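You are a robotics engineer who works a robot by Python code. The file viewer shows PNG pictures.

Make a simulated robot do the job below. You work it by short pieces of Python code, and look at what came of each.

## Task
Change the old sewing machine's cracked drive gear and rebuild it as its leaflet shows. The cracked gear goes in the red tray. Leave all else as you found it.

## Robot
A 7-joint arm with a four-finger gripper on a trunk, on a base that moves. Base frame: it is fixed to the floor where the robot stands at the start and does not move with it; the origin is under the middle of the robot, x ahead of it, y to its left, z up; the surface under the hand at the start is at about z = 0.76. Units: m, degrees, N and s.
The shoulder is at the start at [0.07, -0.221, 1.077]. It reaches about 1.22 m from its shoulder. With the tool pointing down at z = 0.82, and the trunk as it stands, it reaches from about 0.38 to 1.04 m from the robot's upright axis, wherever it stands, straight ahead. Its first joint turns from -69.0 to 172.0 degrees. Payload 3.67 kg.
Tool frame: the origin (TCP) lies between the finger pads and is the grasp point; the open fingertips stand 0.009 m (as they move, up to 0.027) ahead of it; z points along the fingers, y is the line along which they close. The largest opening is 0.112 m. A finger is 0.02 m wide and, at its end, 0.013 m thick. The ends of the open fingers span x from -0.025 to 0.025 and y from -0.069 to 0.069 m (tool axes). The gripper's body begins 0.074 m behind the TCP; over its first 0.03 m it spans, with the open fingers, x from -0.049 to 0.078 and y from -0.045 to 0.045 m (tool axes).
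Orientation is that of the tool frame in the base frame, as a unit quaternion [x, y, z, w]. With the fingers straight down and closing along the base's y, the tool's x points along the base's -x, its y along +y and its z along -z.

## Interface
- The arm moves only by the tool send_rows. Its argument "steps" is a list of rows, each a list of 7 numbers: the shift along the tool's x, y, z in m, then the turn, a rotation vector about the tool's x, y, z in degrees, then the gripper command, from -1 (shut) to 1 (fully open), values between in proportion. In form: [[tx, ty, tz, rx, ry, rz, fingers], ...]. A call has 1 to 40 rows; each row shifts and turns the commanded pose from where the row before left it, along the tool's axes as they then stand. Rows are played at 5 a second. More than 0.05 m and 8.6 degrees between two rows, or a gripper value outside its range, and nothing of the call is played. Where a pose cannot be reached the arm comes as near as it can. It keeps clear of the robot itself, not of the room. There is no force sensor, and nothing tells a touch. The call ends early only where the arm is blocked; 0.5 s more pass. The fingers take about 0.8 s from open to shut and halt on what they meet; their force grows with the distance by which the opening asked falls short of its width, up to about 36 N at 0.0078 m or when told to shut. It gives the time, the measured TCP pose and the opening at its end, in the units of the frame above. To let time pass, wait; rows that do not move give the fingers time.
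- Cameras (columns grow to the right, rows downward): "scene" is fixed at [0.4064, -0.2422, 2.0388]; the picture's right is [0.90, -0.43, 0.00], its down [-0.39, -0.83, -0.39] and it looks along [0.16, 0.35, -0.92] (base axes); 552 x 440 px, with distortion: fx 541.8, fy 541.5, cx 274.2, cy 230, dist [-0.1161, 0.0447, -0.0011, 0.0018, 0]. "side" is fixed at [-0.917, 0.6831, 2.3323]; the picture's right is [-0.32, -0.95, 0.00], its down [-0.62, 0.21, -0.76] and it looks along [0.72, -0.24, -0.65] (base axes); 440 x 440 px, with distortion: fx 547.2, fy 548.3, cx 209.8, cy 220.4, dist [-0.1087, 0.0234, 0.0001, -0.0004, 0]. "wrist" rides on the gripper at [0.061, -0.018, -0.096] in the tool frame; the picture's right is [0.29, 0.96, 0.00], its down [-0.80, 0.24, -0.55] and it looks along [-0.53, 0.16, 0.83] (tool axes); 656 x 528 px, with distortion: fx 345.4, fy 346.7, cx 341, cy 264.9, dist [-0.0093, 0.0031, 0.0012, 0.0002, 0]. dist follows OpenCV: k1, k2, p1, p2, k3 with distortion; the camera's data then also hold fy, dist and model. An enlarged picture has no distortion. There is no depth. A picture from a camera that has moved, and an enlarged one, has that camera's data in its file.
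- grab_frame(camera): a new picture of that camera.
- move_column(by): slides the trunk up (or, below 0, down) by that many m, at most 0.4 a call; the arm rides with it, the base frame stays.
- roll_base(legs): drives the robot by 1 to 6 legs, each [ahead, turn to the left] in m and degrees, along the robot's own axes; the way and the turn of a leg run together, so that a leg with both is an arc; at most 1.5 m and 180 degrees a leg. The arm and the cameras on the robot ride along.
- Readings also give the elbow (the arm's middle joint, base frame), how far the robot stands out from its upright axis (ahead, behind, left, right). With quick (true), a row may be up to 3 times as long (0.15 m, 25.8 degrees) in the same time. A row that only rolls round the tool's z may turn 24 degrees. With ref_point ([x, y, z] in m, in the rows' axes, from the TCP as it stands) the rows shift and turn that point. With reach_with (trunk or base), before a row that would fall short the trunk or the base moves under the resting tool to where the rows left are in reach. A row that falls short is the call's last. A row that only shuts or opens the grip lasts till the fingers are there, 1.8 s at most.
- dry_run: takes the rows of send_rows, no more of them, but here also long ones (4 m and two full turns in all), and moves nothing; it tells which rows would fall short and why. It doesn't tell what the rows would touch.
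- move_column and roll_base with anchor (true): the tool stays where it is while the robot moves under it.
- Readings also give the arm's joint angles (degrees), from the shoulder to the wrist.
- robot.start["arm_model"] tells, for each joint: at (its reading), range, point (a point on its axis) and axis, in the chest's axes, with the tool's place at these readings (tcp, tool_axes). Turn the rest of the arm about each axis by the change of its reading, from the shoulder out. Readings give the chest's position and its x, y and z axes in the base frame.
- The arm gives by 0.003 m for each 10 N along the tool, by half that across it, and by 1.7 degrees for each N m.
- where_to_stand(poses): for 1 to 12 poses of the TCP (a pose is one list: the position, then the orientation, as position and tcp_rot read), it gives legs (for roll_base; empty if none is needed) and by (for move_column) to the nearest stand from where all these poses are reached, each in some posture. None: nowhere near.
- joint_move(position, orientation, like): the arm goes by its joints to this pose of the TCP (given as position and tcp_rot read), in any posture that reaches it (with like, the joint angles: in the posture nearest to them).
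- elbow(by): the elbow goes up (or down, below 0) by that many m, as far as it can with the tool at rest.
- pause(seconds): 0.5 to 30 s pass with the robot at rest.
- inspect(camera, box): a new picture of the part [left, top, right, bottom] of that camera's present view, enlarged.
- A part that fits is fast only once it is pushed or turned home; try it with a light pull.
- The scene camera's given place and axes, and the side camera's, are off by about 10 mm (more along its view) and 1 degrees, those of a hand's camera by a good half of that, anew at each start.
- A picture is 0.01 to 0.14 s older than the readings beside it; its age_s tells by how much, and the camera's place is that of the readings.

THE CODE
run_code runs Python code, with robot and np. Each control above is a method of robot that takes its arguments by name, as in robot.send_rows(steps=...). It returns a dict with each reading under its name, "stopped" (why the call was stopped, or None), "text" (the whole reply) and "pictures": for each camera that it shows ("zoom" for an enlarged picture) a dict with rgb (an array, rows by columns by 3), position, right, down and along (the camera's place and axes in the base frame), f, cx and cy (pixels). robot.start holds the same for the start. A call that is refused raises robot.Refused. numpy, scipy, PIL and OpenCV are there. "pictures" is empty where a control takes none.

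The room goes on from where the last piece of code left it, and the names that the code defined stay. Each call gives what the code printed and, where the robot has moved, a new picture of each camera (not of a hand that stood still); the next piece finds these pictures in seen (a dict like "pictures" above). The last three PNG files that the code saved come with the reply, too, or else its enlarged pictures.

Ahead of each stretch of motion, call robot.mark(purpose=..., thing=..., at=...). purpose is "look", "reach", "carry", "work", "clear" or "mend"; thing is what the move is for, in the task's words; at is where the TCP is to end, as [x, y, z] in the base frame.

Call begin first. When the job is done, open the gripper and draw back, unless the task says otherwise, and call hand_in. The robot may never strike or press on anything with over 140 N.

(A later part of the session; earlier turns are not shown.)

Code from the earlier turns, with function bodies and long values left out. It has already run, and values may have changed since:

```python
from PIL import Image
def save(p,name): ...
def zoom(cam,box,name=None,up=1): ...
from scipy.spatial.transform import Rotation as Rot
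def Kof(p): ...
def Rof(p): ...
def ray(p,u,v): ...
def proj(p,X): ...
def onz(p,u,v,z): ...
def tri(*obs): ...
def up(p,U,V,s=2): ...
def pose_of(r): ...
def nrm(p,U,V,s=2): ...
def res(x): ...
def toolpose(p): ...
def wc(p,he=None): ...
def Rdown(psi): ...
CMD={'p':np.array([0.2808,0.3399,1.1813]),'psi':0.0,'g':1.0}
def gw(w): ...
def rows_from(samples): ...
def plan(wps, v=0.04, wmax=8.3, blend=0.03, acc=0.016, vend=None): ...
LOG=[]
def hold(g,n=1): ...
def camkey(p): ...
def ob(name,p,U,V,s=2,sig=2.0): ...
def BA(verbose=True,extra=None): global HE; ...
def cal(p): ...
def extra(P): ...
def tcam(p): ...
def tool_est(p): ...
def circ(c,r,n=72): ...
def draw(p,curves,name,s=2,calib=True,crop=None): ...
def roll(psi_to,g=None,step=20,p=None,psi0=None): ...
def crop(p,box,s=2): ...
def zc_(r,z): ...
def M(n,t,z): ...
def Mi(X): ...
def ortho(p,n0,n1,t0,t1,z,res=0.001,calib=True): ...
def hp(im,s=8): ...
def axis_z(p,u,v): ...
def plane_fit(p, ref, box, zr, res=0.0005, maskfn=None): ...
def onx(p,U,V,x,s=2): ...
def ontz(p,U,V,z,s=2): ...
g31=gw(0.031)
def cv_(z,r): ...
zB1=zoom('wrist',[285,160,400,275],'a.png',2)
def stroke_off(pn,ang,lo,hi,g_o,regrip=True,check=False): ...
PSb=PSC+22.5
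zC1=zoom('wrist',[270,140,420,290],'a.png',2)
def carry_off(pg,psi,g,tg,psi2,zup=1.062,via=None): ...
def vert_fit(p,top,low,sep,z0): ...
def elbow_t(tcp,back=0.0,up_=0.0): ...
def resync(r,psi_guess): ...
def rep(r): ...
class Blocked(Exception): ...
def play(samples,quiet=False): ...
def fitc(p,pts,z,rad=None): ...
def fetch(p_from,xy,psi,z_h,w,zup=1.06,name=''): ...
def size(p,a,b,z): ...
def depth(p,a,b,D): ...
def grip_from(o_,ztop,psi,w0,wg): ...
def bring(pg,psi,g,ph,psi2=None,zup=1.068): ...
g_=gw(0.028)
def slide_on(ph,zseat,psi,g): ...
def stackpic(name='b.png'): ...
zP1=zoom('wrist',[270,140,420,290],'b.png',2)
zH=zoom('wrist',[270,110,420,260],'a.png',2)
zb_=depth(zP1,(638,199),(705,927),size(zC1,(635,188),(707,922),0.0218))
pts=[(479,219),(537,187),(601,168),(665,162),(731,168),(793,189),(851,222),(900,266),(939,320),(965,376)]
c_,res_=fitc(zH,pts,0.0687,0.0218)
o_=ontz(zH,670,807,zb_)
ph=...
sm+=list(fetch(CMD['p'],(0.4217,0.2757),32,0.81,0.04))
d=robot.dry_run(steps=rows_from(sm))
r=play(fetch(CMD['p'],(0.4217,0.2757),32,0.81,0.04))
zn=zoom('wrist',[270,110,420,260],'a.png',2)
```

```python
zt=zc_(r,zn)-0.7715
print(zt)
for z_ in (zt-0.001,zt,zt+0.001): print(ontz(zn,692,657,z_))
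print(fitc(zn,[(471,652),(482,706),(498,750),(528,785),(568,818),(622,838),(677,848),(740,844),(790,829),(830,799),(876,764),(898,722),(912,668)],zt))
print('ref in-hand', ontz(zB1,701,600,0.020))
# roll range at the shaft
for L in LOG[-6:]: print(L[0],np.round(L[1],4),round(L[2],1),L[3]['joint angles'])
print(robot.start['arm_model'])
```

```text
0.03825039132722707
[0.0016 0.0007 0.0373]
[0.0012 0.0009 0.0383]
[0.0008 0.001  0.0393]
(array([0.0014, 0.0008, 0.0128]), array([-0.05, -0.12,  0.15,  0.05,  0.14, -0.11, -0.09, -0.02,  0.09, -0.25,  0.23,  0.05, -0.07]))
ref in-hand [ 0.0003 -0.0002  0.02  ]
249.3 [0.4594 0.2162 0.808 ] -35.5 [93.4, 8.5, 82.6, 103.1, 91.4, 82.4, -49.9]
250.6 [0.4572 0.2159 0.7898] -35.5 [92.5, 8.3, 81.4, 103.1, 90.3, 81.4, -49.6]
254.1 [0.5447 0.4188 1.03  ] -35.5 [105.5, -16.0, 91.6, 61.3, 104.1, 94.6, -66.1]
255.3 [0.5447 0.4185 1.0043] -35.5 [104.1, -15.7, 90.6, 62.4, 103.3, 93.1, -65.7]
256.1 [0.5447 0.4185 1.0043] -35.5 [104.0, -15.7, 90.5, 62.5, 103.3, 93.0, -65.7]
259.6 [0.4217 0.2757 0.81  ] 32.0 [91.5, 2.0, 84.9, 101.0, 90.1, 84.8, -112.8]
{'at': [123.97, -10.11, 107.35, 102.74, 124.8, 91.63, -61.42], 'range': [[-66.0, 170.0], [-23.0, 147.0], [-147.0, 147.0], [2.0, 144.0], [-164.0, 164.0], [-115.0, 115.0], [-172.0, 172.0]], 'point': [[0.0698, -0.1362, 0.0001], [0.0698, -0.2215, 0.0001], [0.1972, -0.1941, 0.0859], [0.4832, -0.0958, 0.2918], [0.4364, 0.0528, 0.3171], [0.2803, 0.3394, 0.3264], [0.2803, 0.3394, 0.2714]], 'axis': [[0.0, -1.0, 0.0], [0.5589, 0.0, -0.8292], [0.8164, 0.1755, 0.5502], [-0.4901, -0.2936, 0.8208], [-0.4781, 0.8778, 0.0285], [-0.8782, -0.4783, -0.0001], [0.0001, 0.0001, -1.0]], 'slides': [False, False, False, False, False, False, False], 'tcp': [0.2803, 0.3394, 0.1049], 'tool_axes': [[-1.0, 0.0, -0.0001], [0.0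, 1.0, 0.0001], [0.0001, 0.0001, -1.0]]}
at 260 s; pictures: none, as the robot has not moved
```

```python
o_=np.array([0.0013,0.0009,zt])
pg,r=grip_from(o_,0.020,32,0.04,None)
zg=zoom('wrist',[285,160,400,275],'b.png',2)
assert 0.018<r['gripper_width']<0.026
robot.mark(purpose='carry',thing='brass nut',at=[0.5447,0.4188,1.021])
ph=np.array([0.5447,0.4188,1.033])
r=play(bring(pg,32,-1,ph,psi2=56))
zh=zoom('wrist',[270,110,420,260],'a.png',2)
zh2=zoom('wrist',[285,160,400,275],'c.png',2)
```

```text
grip at [0.4201 0.2758 0.7917]
t 261.0 pos [0.4204 0.2759 0.791 ] err mm [ 0.3  0.1 -0.7] psi 32.0 roterr [-0.05 -0.25 -0.06] w 0.0223 q [90.5, 1.8, 83.6, 100.9, 89.0, 83.8, -112.6] elbow t 0.413
t 264.7 pos [0.5456 0.4195 1.0344] err mm [0.9 0.7 1.4] psi 56.0 roterr [ 0.36  0.06 -0.21] w 0.0223 q [102.8, -16.2, 95.5, 61.1, 100.1, 97.2, -157.2] elbow t 0.256
at 265 s; pictures: scene, wrist, side, b.png, a.png, c.png
```

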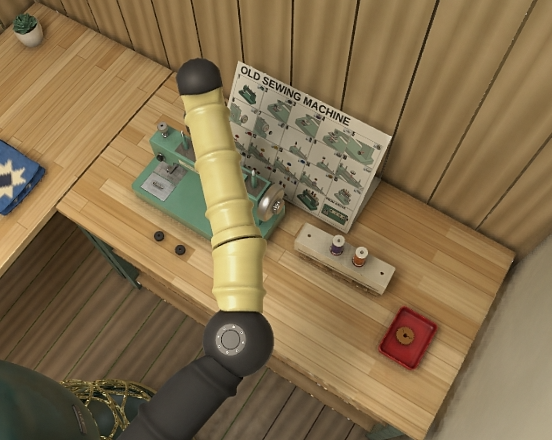

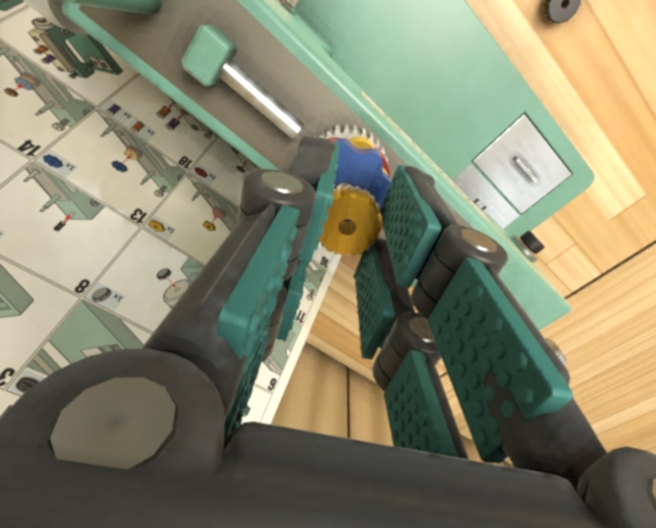

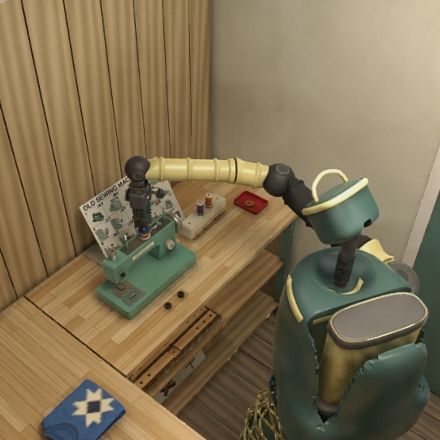

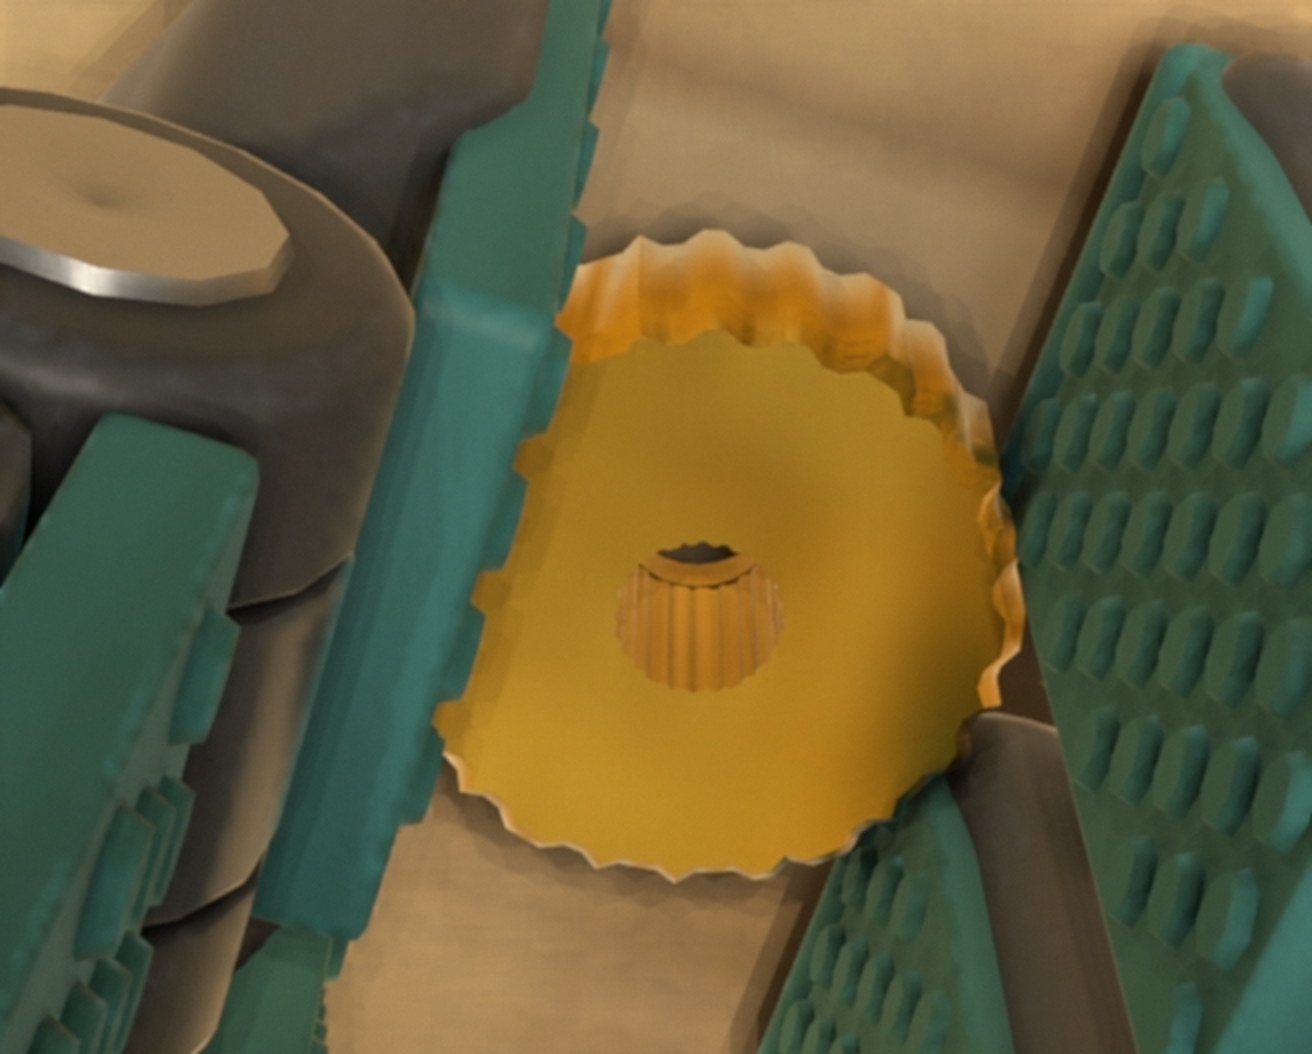

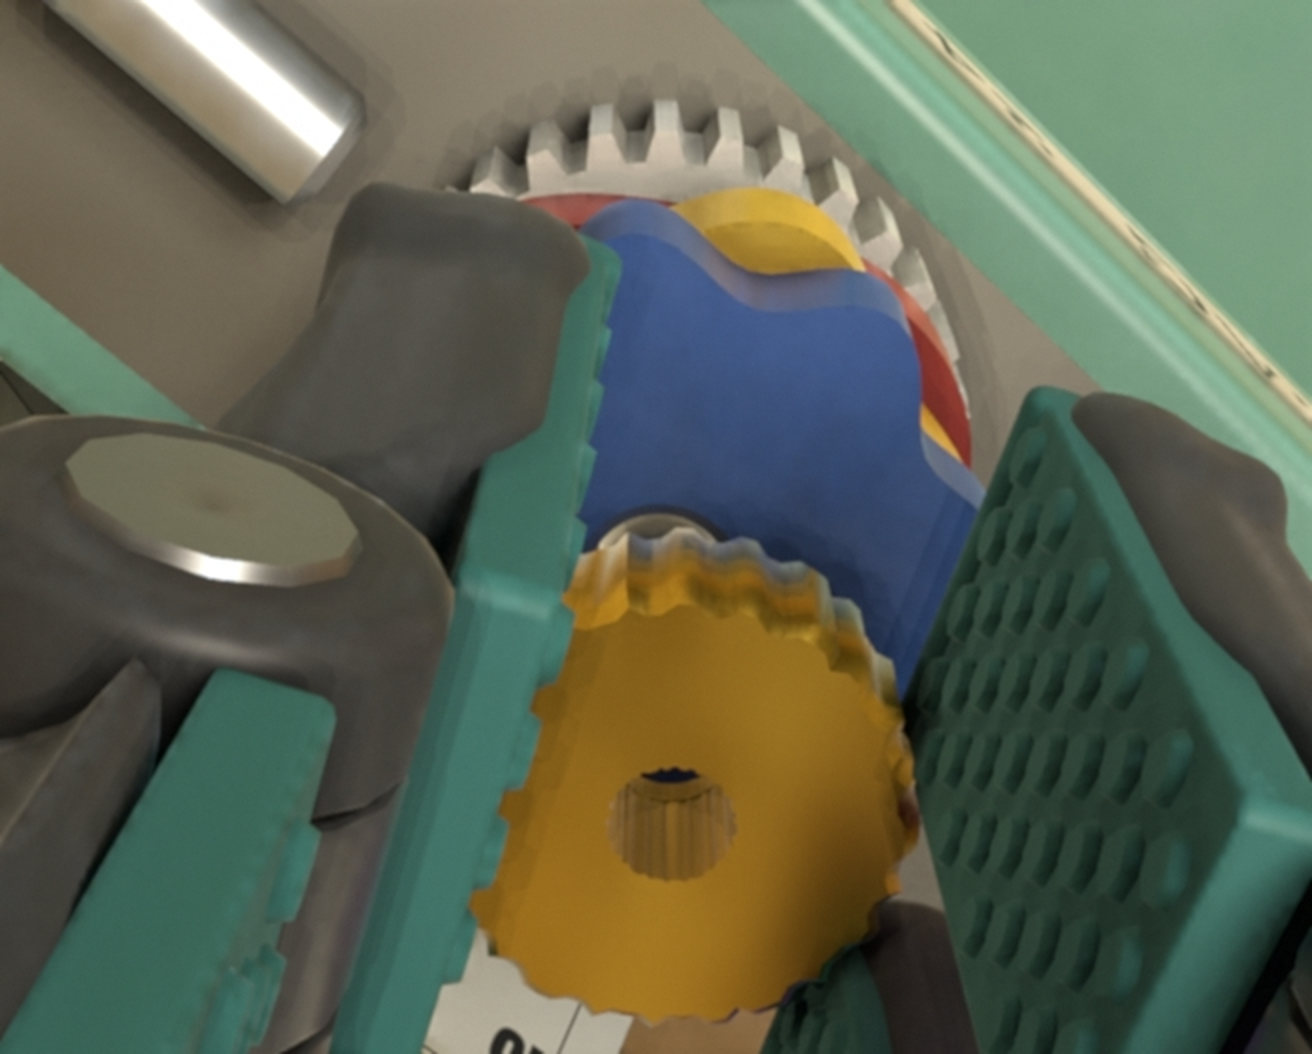

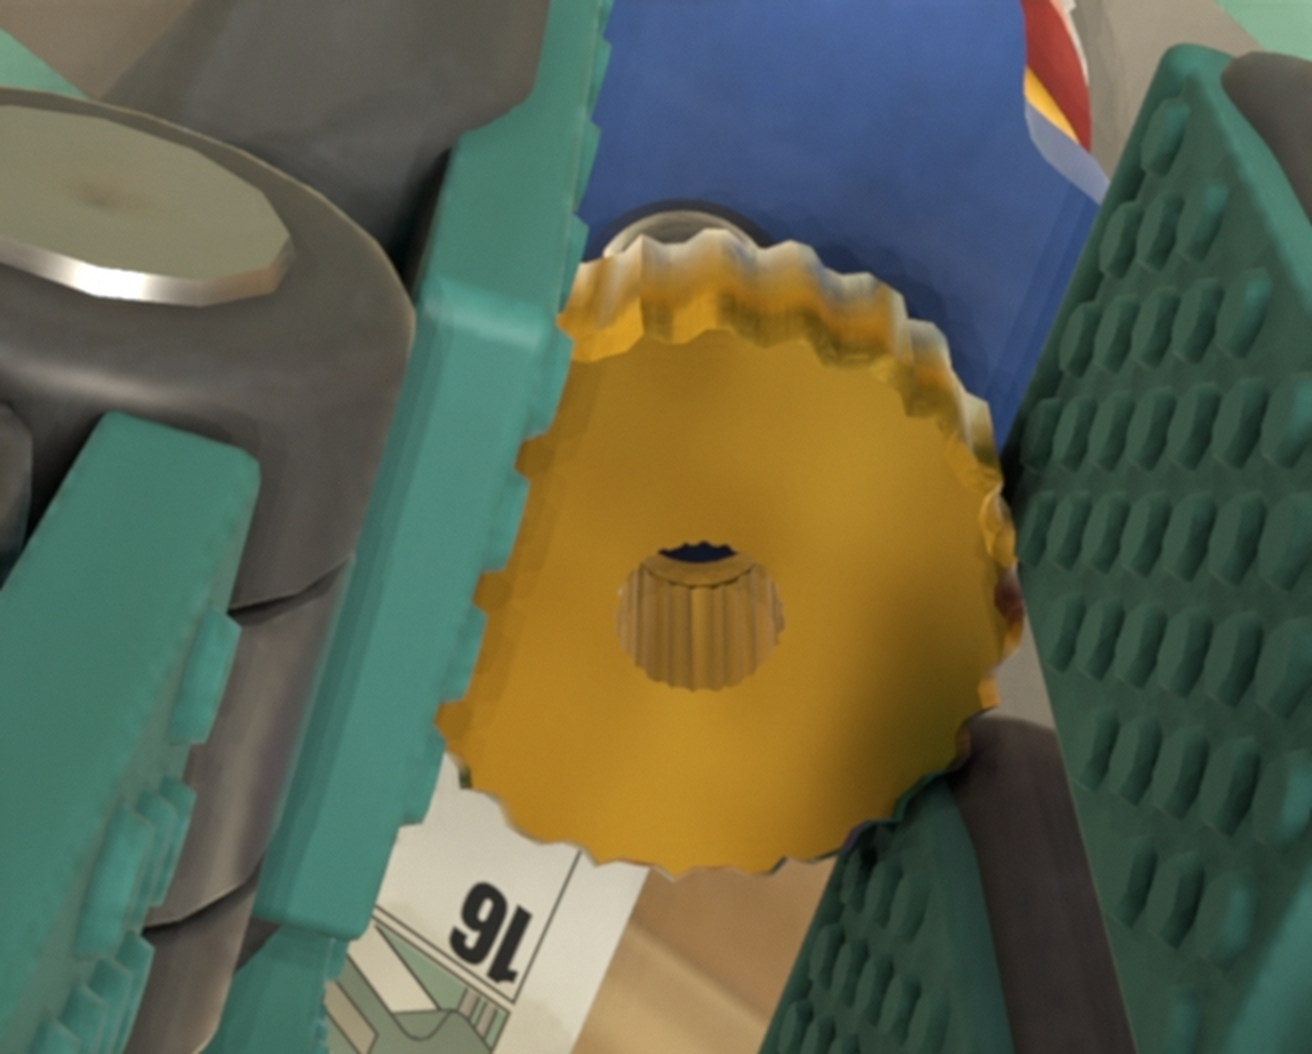

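```python
zt_=zc_(r,zh); print(zt_)
zq=zoom('wrist',[312,112,392,176],'a.png',2)
print('hole',ontz(zh2,699,616,0.0197),ontz(zh2,699,616,0.020))
pts=[(487,183),(543,160),(603,146),(665,143),(729,150),(790,168),(843,200),(885,243)]
print(fitc(zh,pts,zt_-0.9623,0.0218)); print(fitc(zh,pts,zt_-0.9623))
zs=zoom('side',[128,212,160,244],'b.png',2)
```

```text
1.0336310644760278
hole [-0.0002 -0.0001  0.0197] [-0.0004 -0.      0.02  ]
(array([-0.0003, -0.0011]), array([ 0.15, -0.03, -0.11, -0.15, -0.03,  0.17,  0.14, -0.13]))
(array([-0.0006, -0.001 ,  0.0221]), array([ 0.11, -0.04, -0.1 , -0.12,  0.  ,  0.19,  0.13, -0.17]))
at 265 s; pictures: a.png, b.png
```

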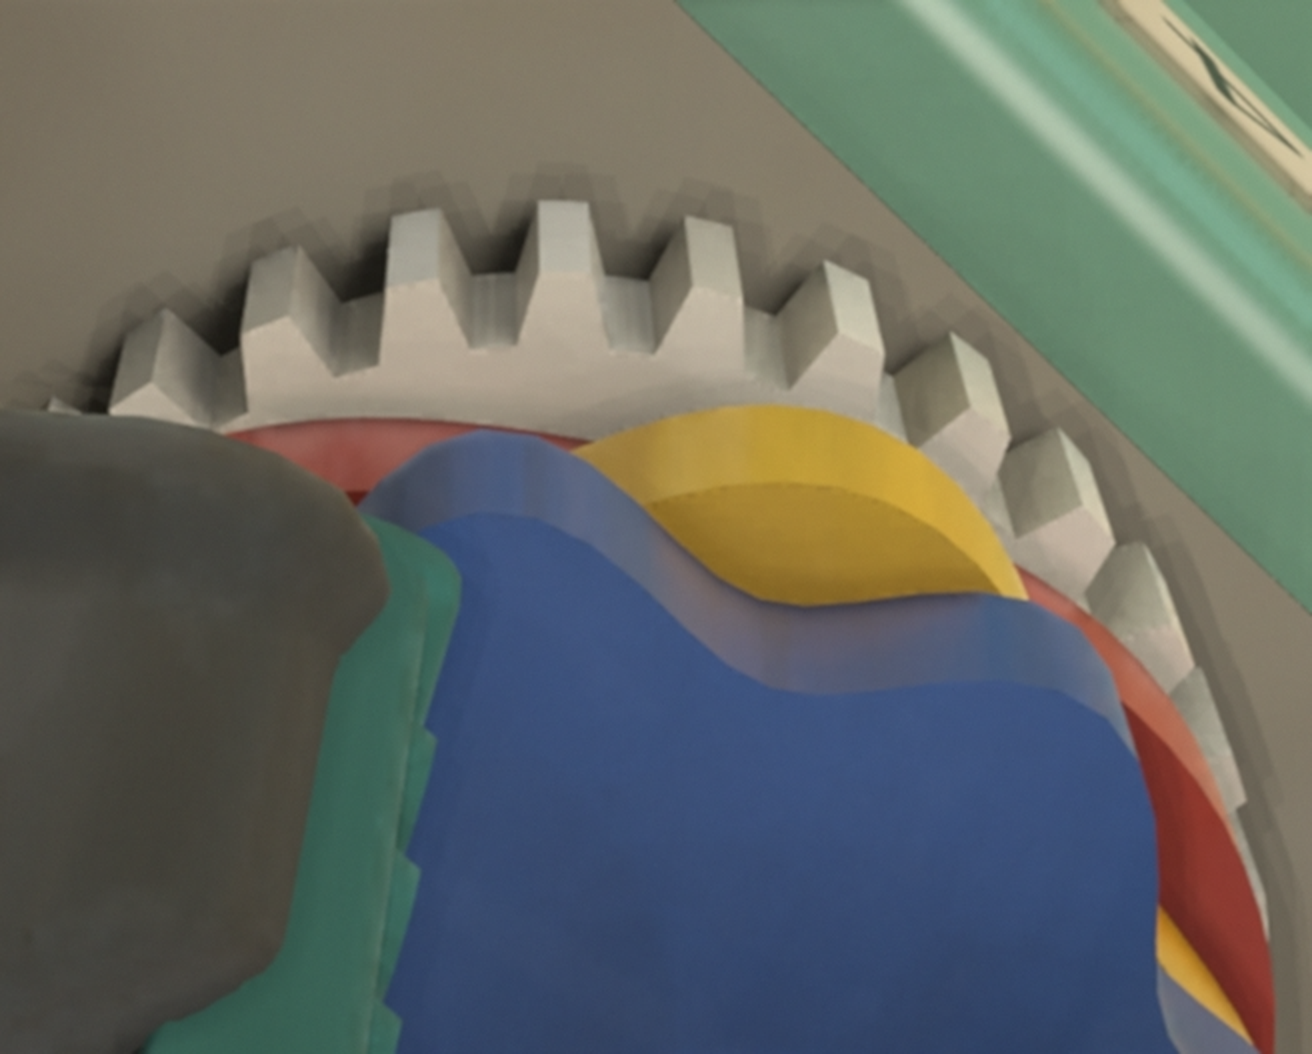

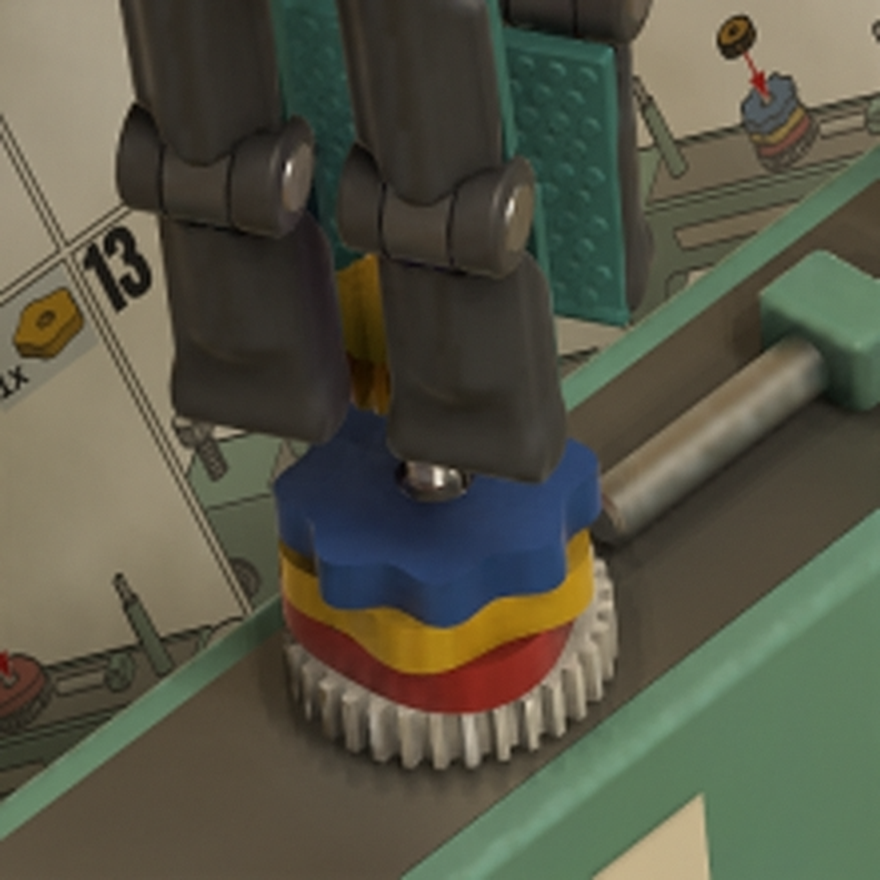

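```python
pts=[(110,408),(152,381),(244,334),(288,316),(386,286),(436,279),(540,271),(590,272),(688,285),(739,296),(836,336),(882,356),(971,409),(1008,441),(1088,508),(1113,545)]
for dz in (0,0.001): print(fitc(zq,pts,zt_+dz-0.9623,0.0218))
print(fitc(zq,pts,zt_-0.9623))
P_,R_=toolpose(zq); print(P_,Rot.from_matrix(R_@Rdown(56).T).as_rotvec(degrees=True))
c_=fitc(zq,pts,zt_+0.0005-0.9623,0.0218)[0]
print('shaft in base',P_+R_@np.r_[c_,zt_-0.9623],'nut',P_+R_@np.array([-0.0002,-0.0001,0.03]))
print(Rdown(56)@np.r_[c_-[-0.0002,-0.0001],0])
```

```text
(array([ 0.0003, -0.0011]), array([-0.03, -0.04, -0.04, -0.02,  0.05,  0.01,  0.03,  0.05,  0.05,  0.08, -0.07, -0.03, -0.  , -0.08,  0.08, -0.06]))
(array([ 0.0002, -0.001 ]), array([-0.01, -0.02, -0.03, -0.02,  0.04, -0.  ,  0.02,  0.04,  0.04,  0.07, -0.08, -0.03, -0.  , -0.08,  0.1 , -0.04]))
(array([ 0.0006, -0.0011,  0.0216]), array([ 0.01, -0.01, -0.03, -0.02,  0.04, -0.01,  0.01,  0.03,  0.03,  0.06, -0.08, -0.04,  0.  , -0.07,  0.11, -0.02]))
[0.5446 0.42   1.0329] [ 0.2373 -0.026  -0.0461]
shaft in base [0.5453 0.4195 0.9615] nut [0.5448 0.4202 1.0029]
[ 0.0005 -0.0009  0.    ]
at 265 s; pictures: none, as the robot has not moved
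```

```python
pn=np.array([0.5451,0.4180,1.0195])
r=play(plan([(pn[0],pn[1],1.0295,56,-1),(*pn,56,-1)],v=0.004,acc=0.003,blend=0.001))
z1_=zoom('wrist',[285,160,400,275],'a.png',2); print(zc_(r,z1_))
zs=zoom('side',[128,212,160,244],'b.png',2)
```

```text
t 265.9 pos [0.5445 0.4192 1.0192] err mm [-0.6  1.2 -0.3] psi 56.0 roterr [ 0.26  0.01 -0.21] w 0.0223 q [102.0, -15.9, 94.8, 61.9, 99.6, 96.5, -157.0] elbow t 0.257
1.0195502634051055
at 266 s; pictures: scene, wrist, side, a.png, b.png
```

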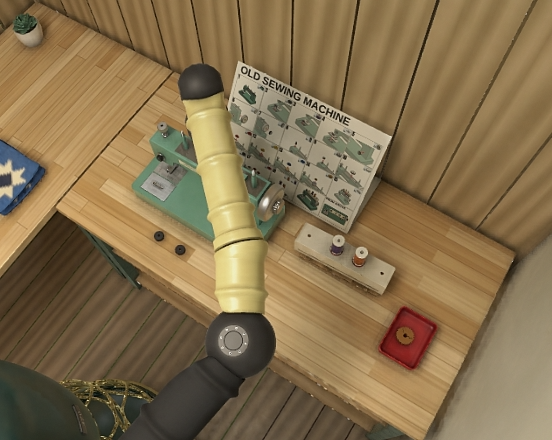

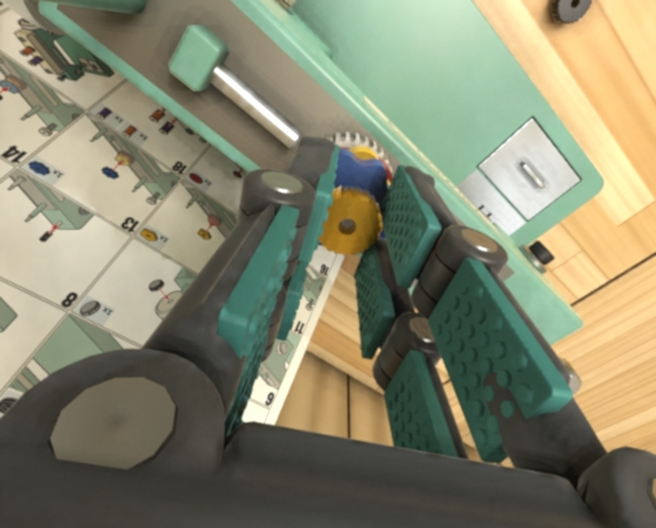

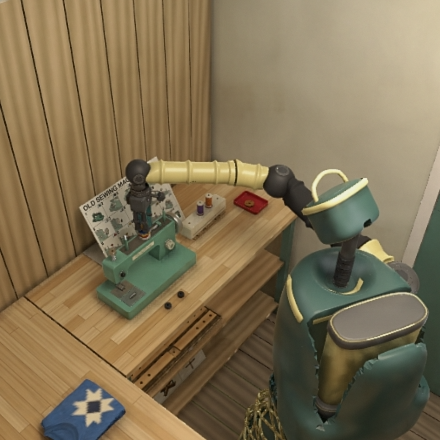

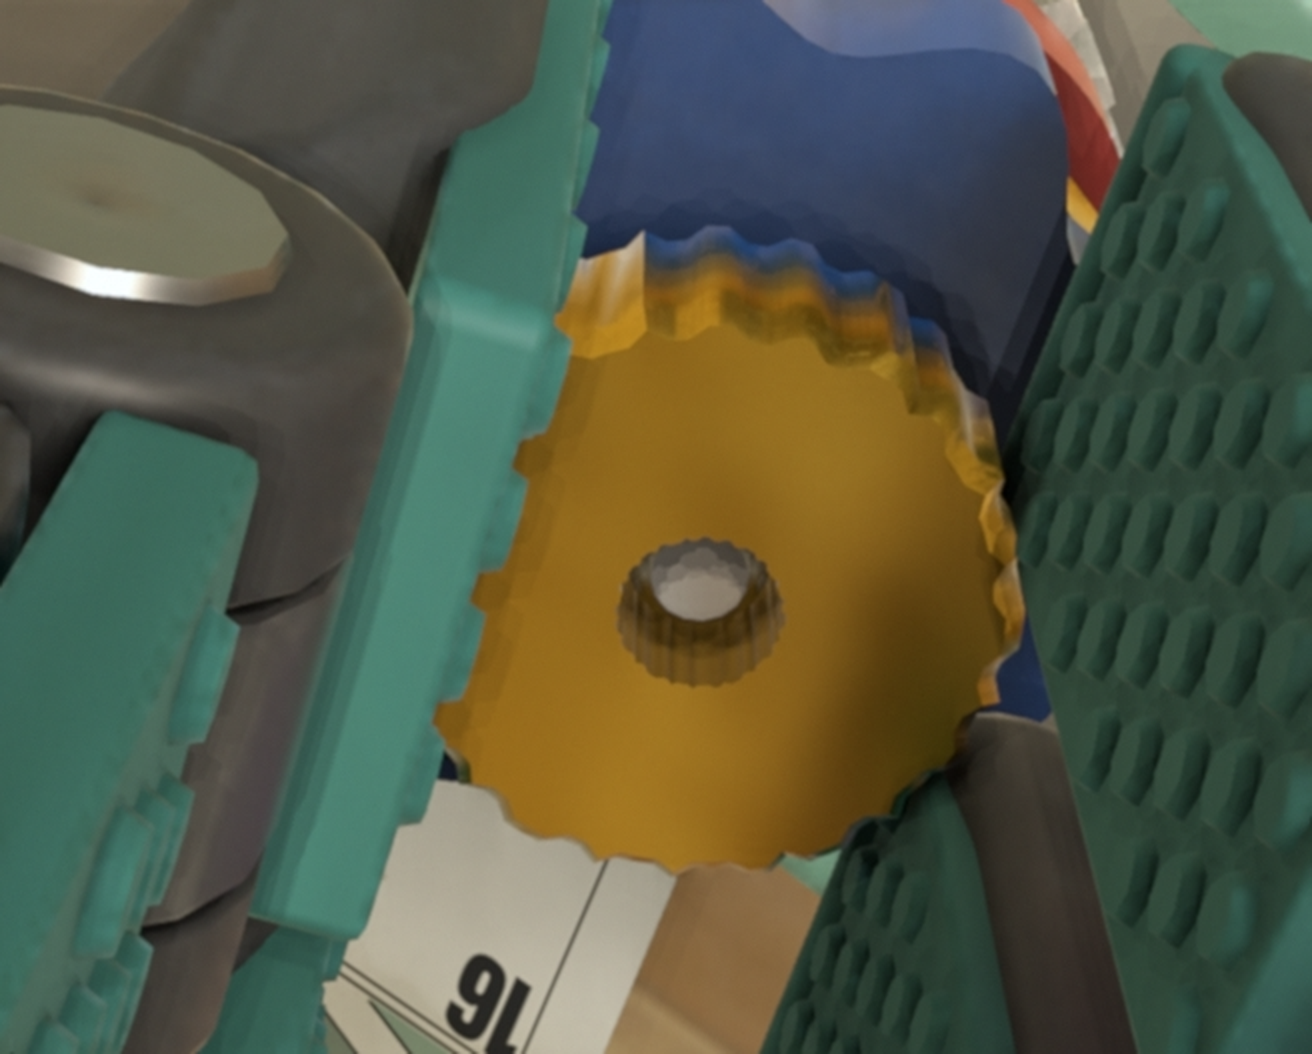

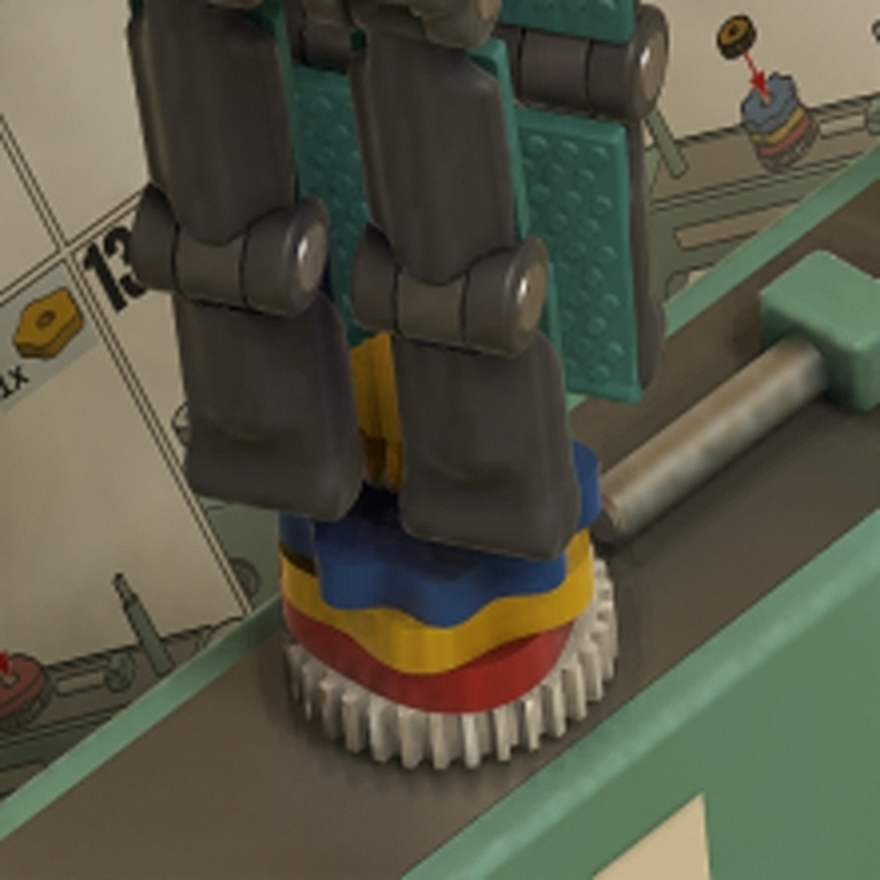

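```python
def cmp(pics,name='a.png',box=[290,255,410,360],s=5):
    Image.fromarray(np.hstack([crop(p,box,s) for p in pics])).save(name)
cmp([zB1,z1_])
def az(p,U,V): return axis_z(p,(U+.5)/2-.5,(V+.5)/2-.5)[2]
print(az(zB1,701,600),az(zB1,701,609),az(z1_,700,613),az(z1_,699,578))
for L in LOG:
    if abs(L[1][0]-0.5447)<0.004 and 1.01<L[1][2]<1.03 and L[0]<200: print(L[0],np.round(L[1],4),round(L[2],1),L[3]['position'],L[3]['gripper_width'])
```

```text
0.020678541115829424 0.019914511028688464 0.01957919371444168 0.022582846545268598
127.0 [0.5452 0.4194 1.0148] -255.0 [0.5459, 0.4188, 1.0167] 0.0227
130.6 [0.5452 0.4194 1.0157] 58.0 [0.5448, 0.4178, 1.0172] 0.0222
138.5 [0.5452 0.4194 1.0153] 58.0 [0.5453, 0.4177, 1.0181] 0.0215
146.4 [0.5452 0.4194 1.0162] 58.0 [0.5453, 0.4177, 1.0183] 0.022
154.4 [0.5452 0.4194 1.017 ] 58.0 [0.5453, 0.4179, 1.0184] 0.022
162.0 [0.5452 0.4194 1.0212] -10.0 [0.5456, 0.4189, 1.0224] 0.0224
178.6 [0.5452 0.4194 1.015 ] -40.0 [0.5458, 0.4205, 1.017] 0.0537
at 266 s; pictures: a.png
```

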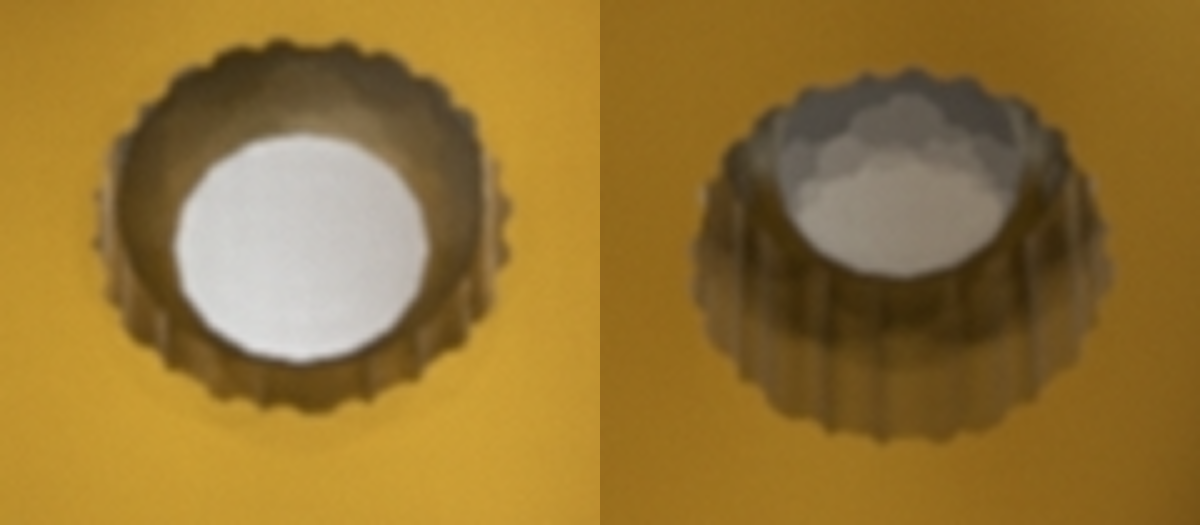

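```python
def stroke_on(pn,ang,hi,lo,g_o,regrip=True,step=24):
    z0=pn-[0,0,ang/360*0.001]; sm=[]
    if regrip:
        zc=CMD['p'].copy()
        sm+=[np.r_[zc,CMD['psi'],g_o]]+roll(hi,g_o,24,z0)+[np.r_[z0,hi,-1]]
    rs=roll(lo,-1,step,z0,hi)
    ang+=hi-lo
    # the shift is put in a short first row, since only pure rolls may be fast
    pu=pn-[0,0,ang/360*0.001]
    sm+=[np.r_[pu,hi-5,-1]]+roll(lo,-1,step,pu,hi-5)
    r=play(sm,quiet=True)
    z=zoom('wrist',[285,160,400,275]); e=zc_(r,z)-pu[2]
    P_,R_=toolpose(z)
    print('t',r['clock'],'ang',ang,'zerr',round(e*1000,1),r['position'],r['gripper_width'],r['joint angles'],'roterr',np.round(Rot.from_matrix(pose_of(r)[1]@Rdown(lo).T).as_rotvec(degrees=True),2))
    return ang,z,r
robot.mark(purpose='work',thing='brass nut',at=[0.5451,0.4183,1.016])
pnB=np.array([0.5451,0.4180,1.0195])
angB,zs1,r=stroke_on(pnB,0,56,-260,g31,regrip=False)
cmp([zB1,z1_,zs1]); 
Image.fromarray(crop(zs1,[0,0,656,528],2)).save('b.png')
```

```text
t 269.6 ang 316 zerr -0.2 [0.5443, 0.4186, 1.018] 0.0223 [119.7, -18.3, 69.5, 62.0, 129.5, 79.6, 151.0] roterr [ 0.18 -0.15  0.23]
at 270 s; pictures: scene, wrist, side, a.png, b.png
```

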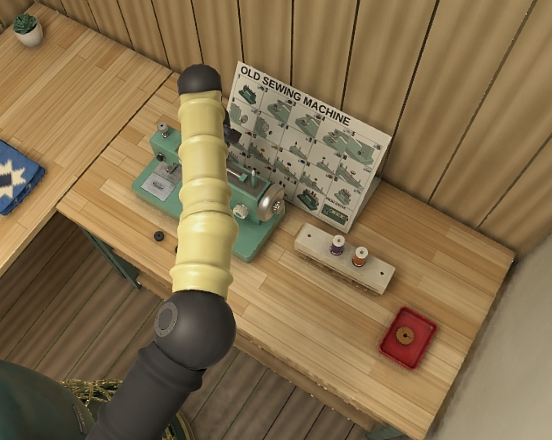

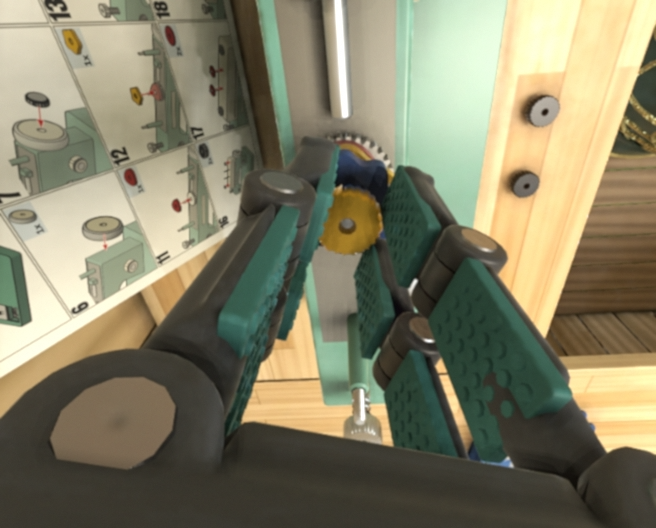

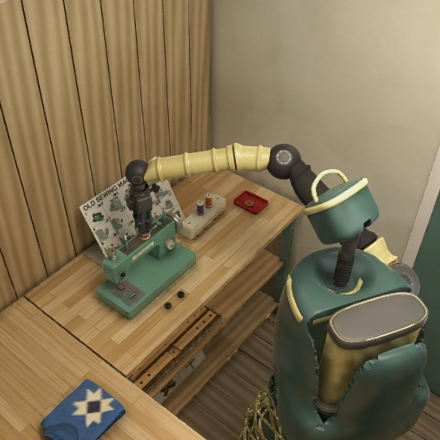

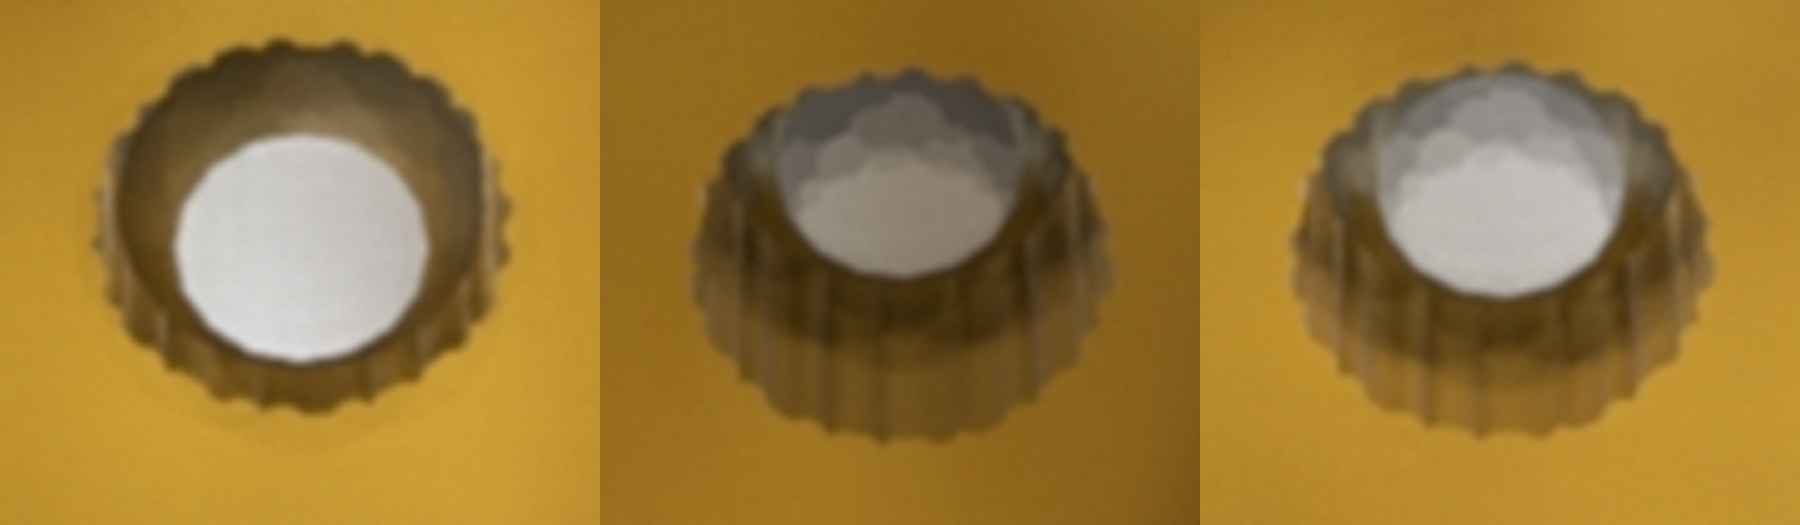

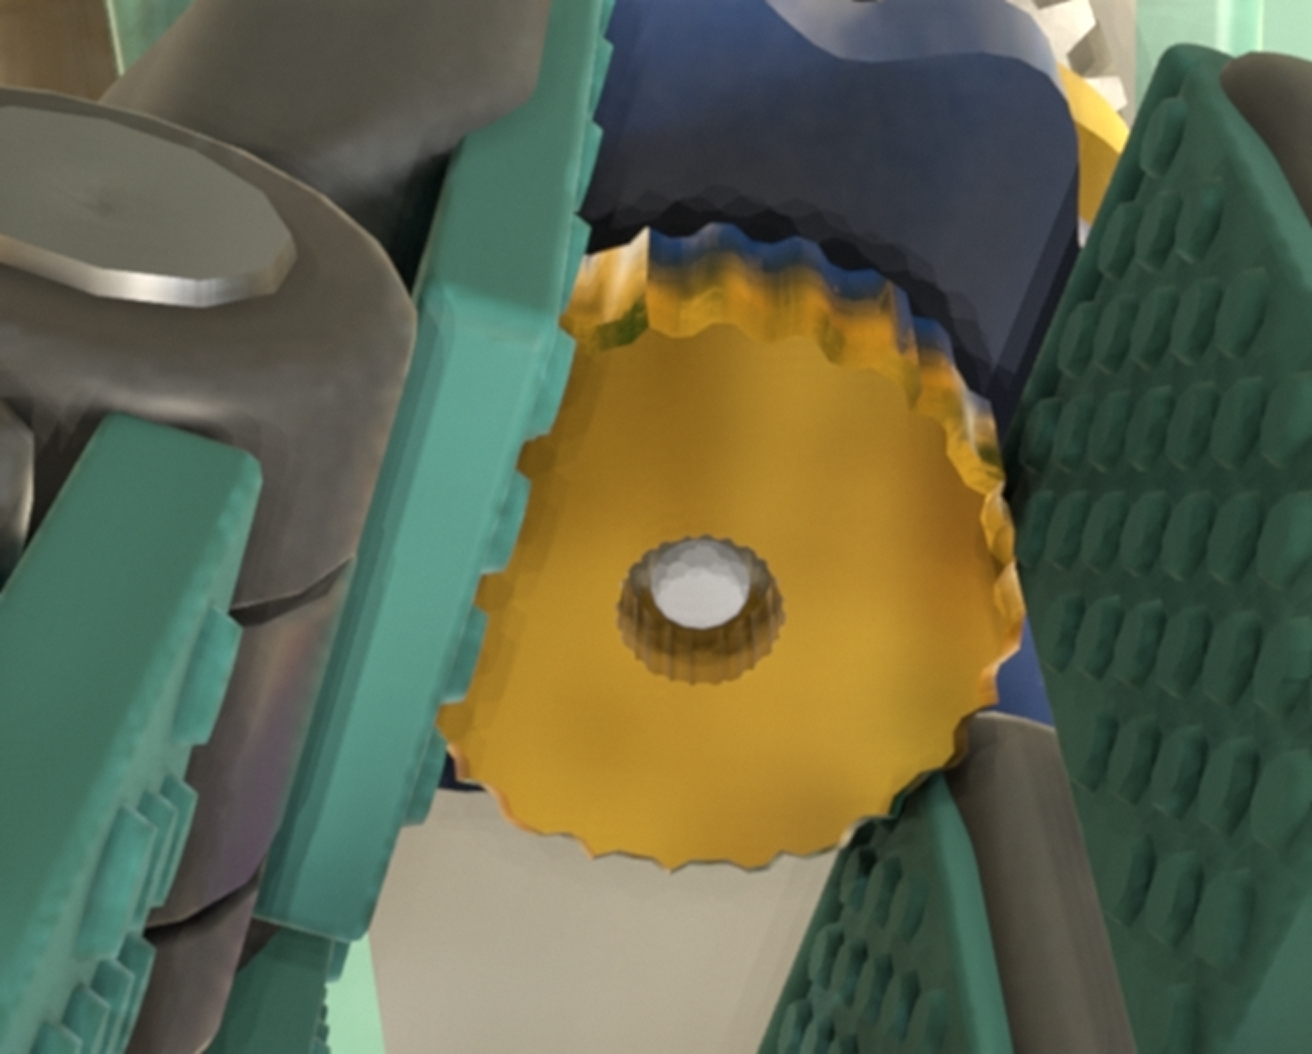

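```python
pics=[]
for k in range(3):
    angB,z_,r=stroke_on(pnB,angB,56,-260,g31)
    pics.append(z_)
cmp([zB1]+pics,s=4)
Image.fromarray(crop(pics[-1],[0,0,656,528],2)).save('b.png')
```

```text
t 277.6 ang 632 zerr 0.3 [0.5443, 0.4185, 1.0179] 0.0223 [120.9, -18.6, 67.7, 62.0, 131.8, 78.4, 150.1] roterr [ 0.5  -0.12  0.23]
t 285.8 ang 948 zerr -0.2 [0.545, 0.4182, 1.0165] 0.0218 [121.4, -18.8, 66.8, 62.1, 133.0, 77.8, 149.8] roterr [ 0.57 -0.03  0.14]
t 293.8 ang 1264 zerr 0.1 [0.5452, 0.4183, 1.0158] 0.0218 [122.8, -19.7, 64.6, 61.8, 135.8, 77.1, 148.7] roterr [0.16 0.01 0.14]
at 294 s; pictures: scene, wrist, side, a.png, b.png
```

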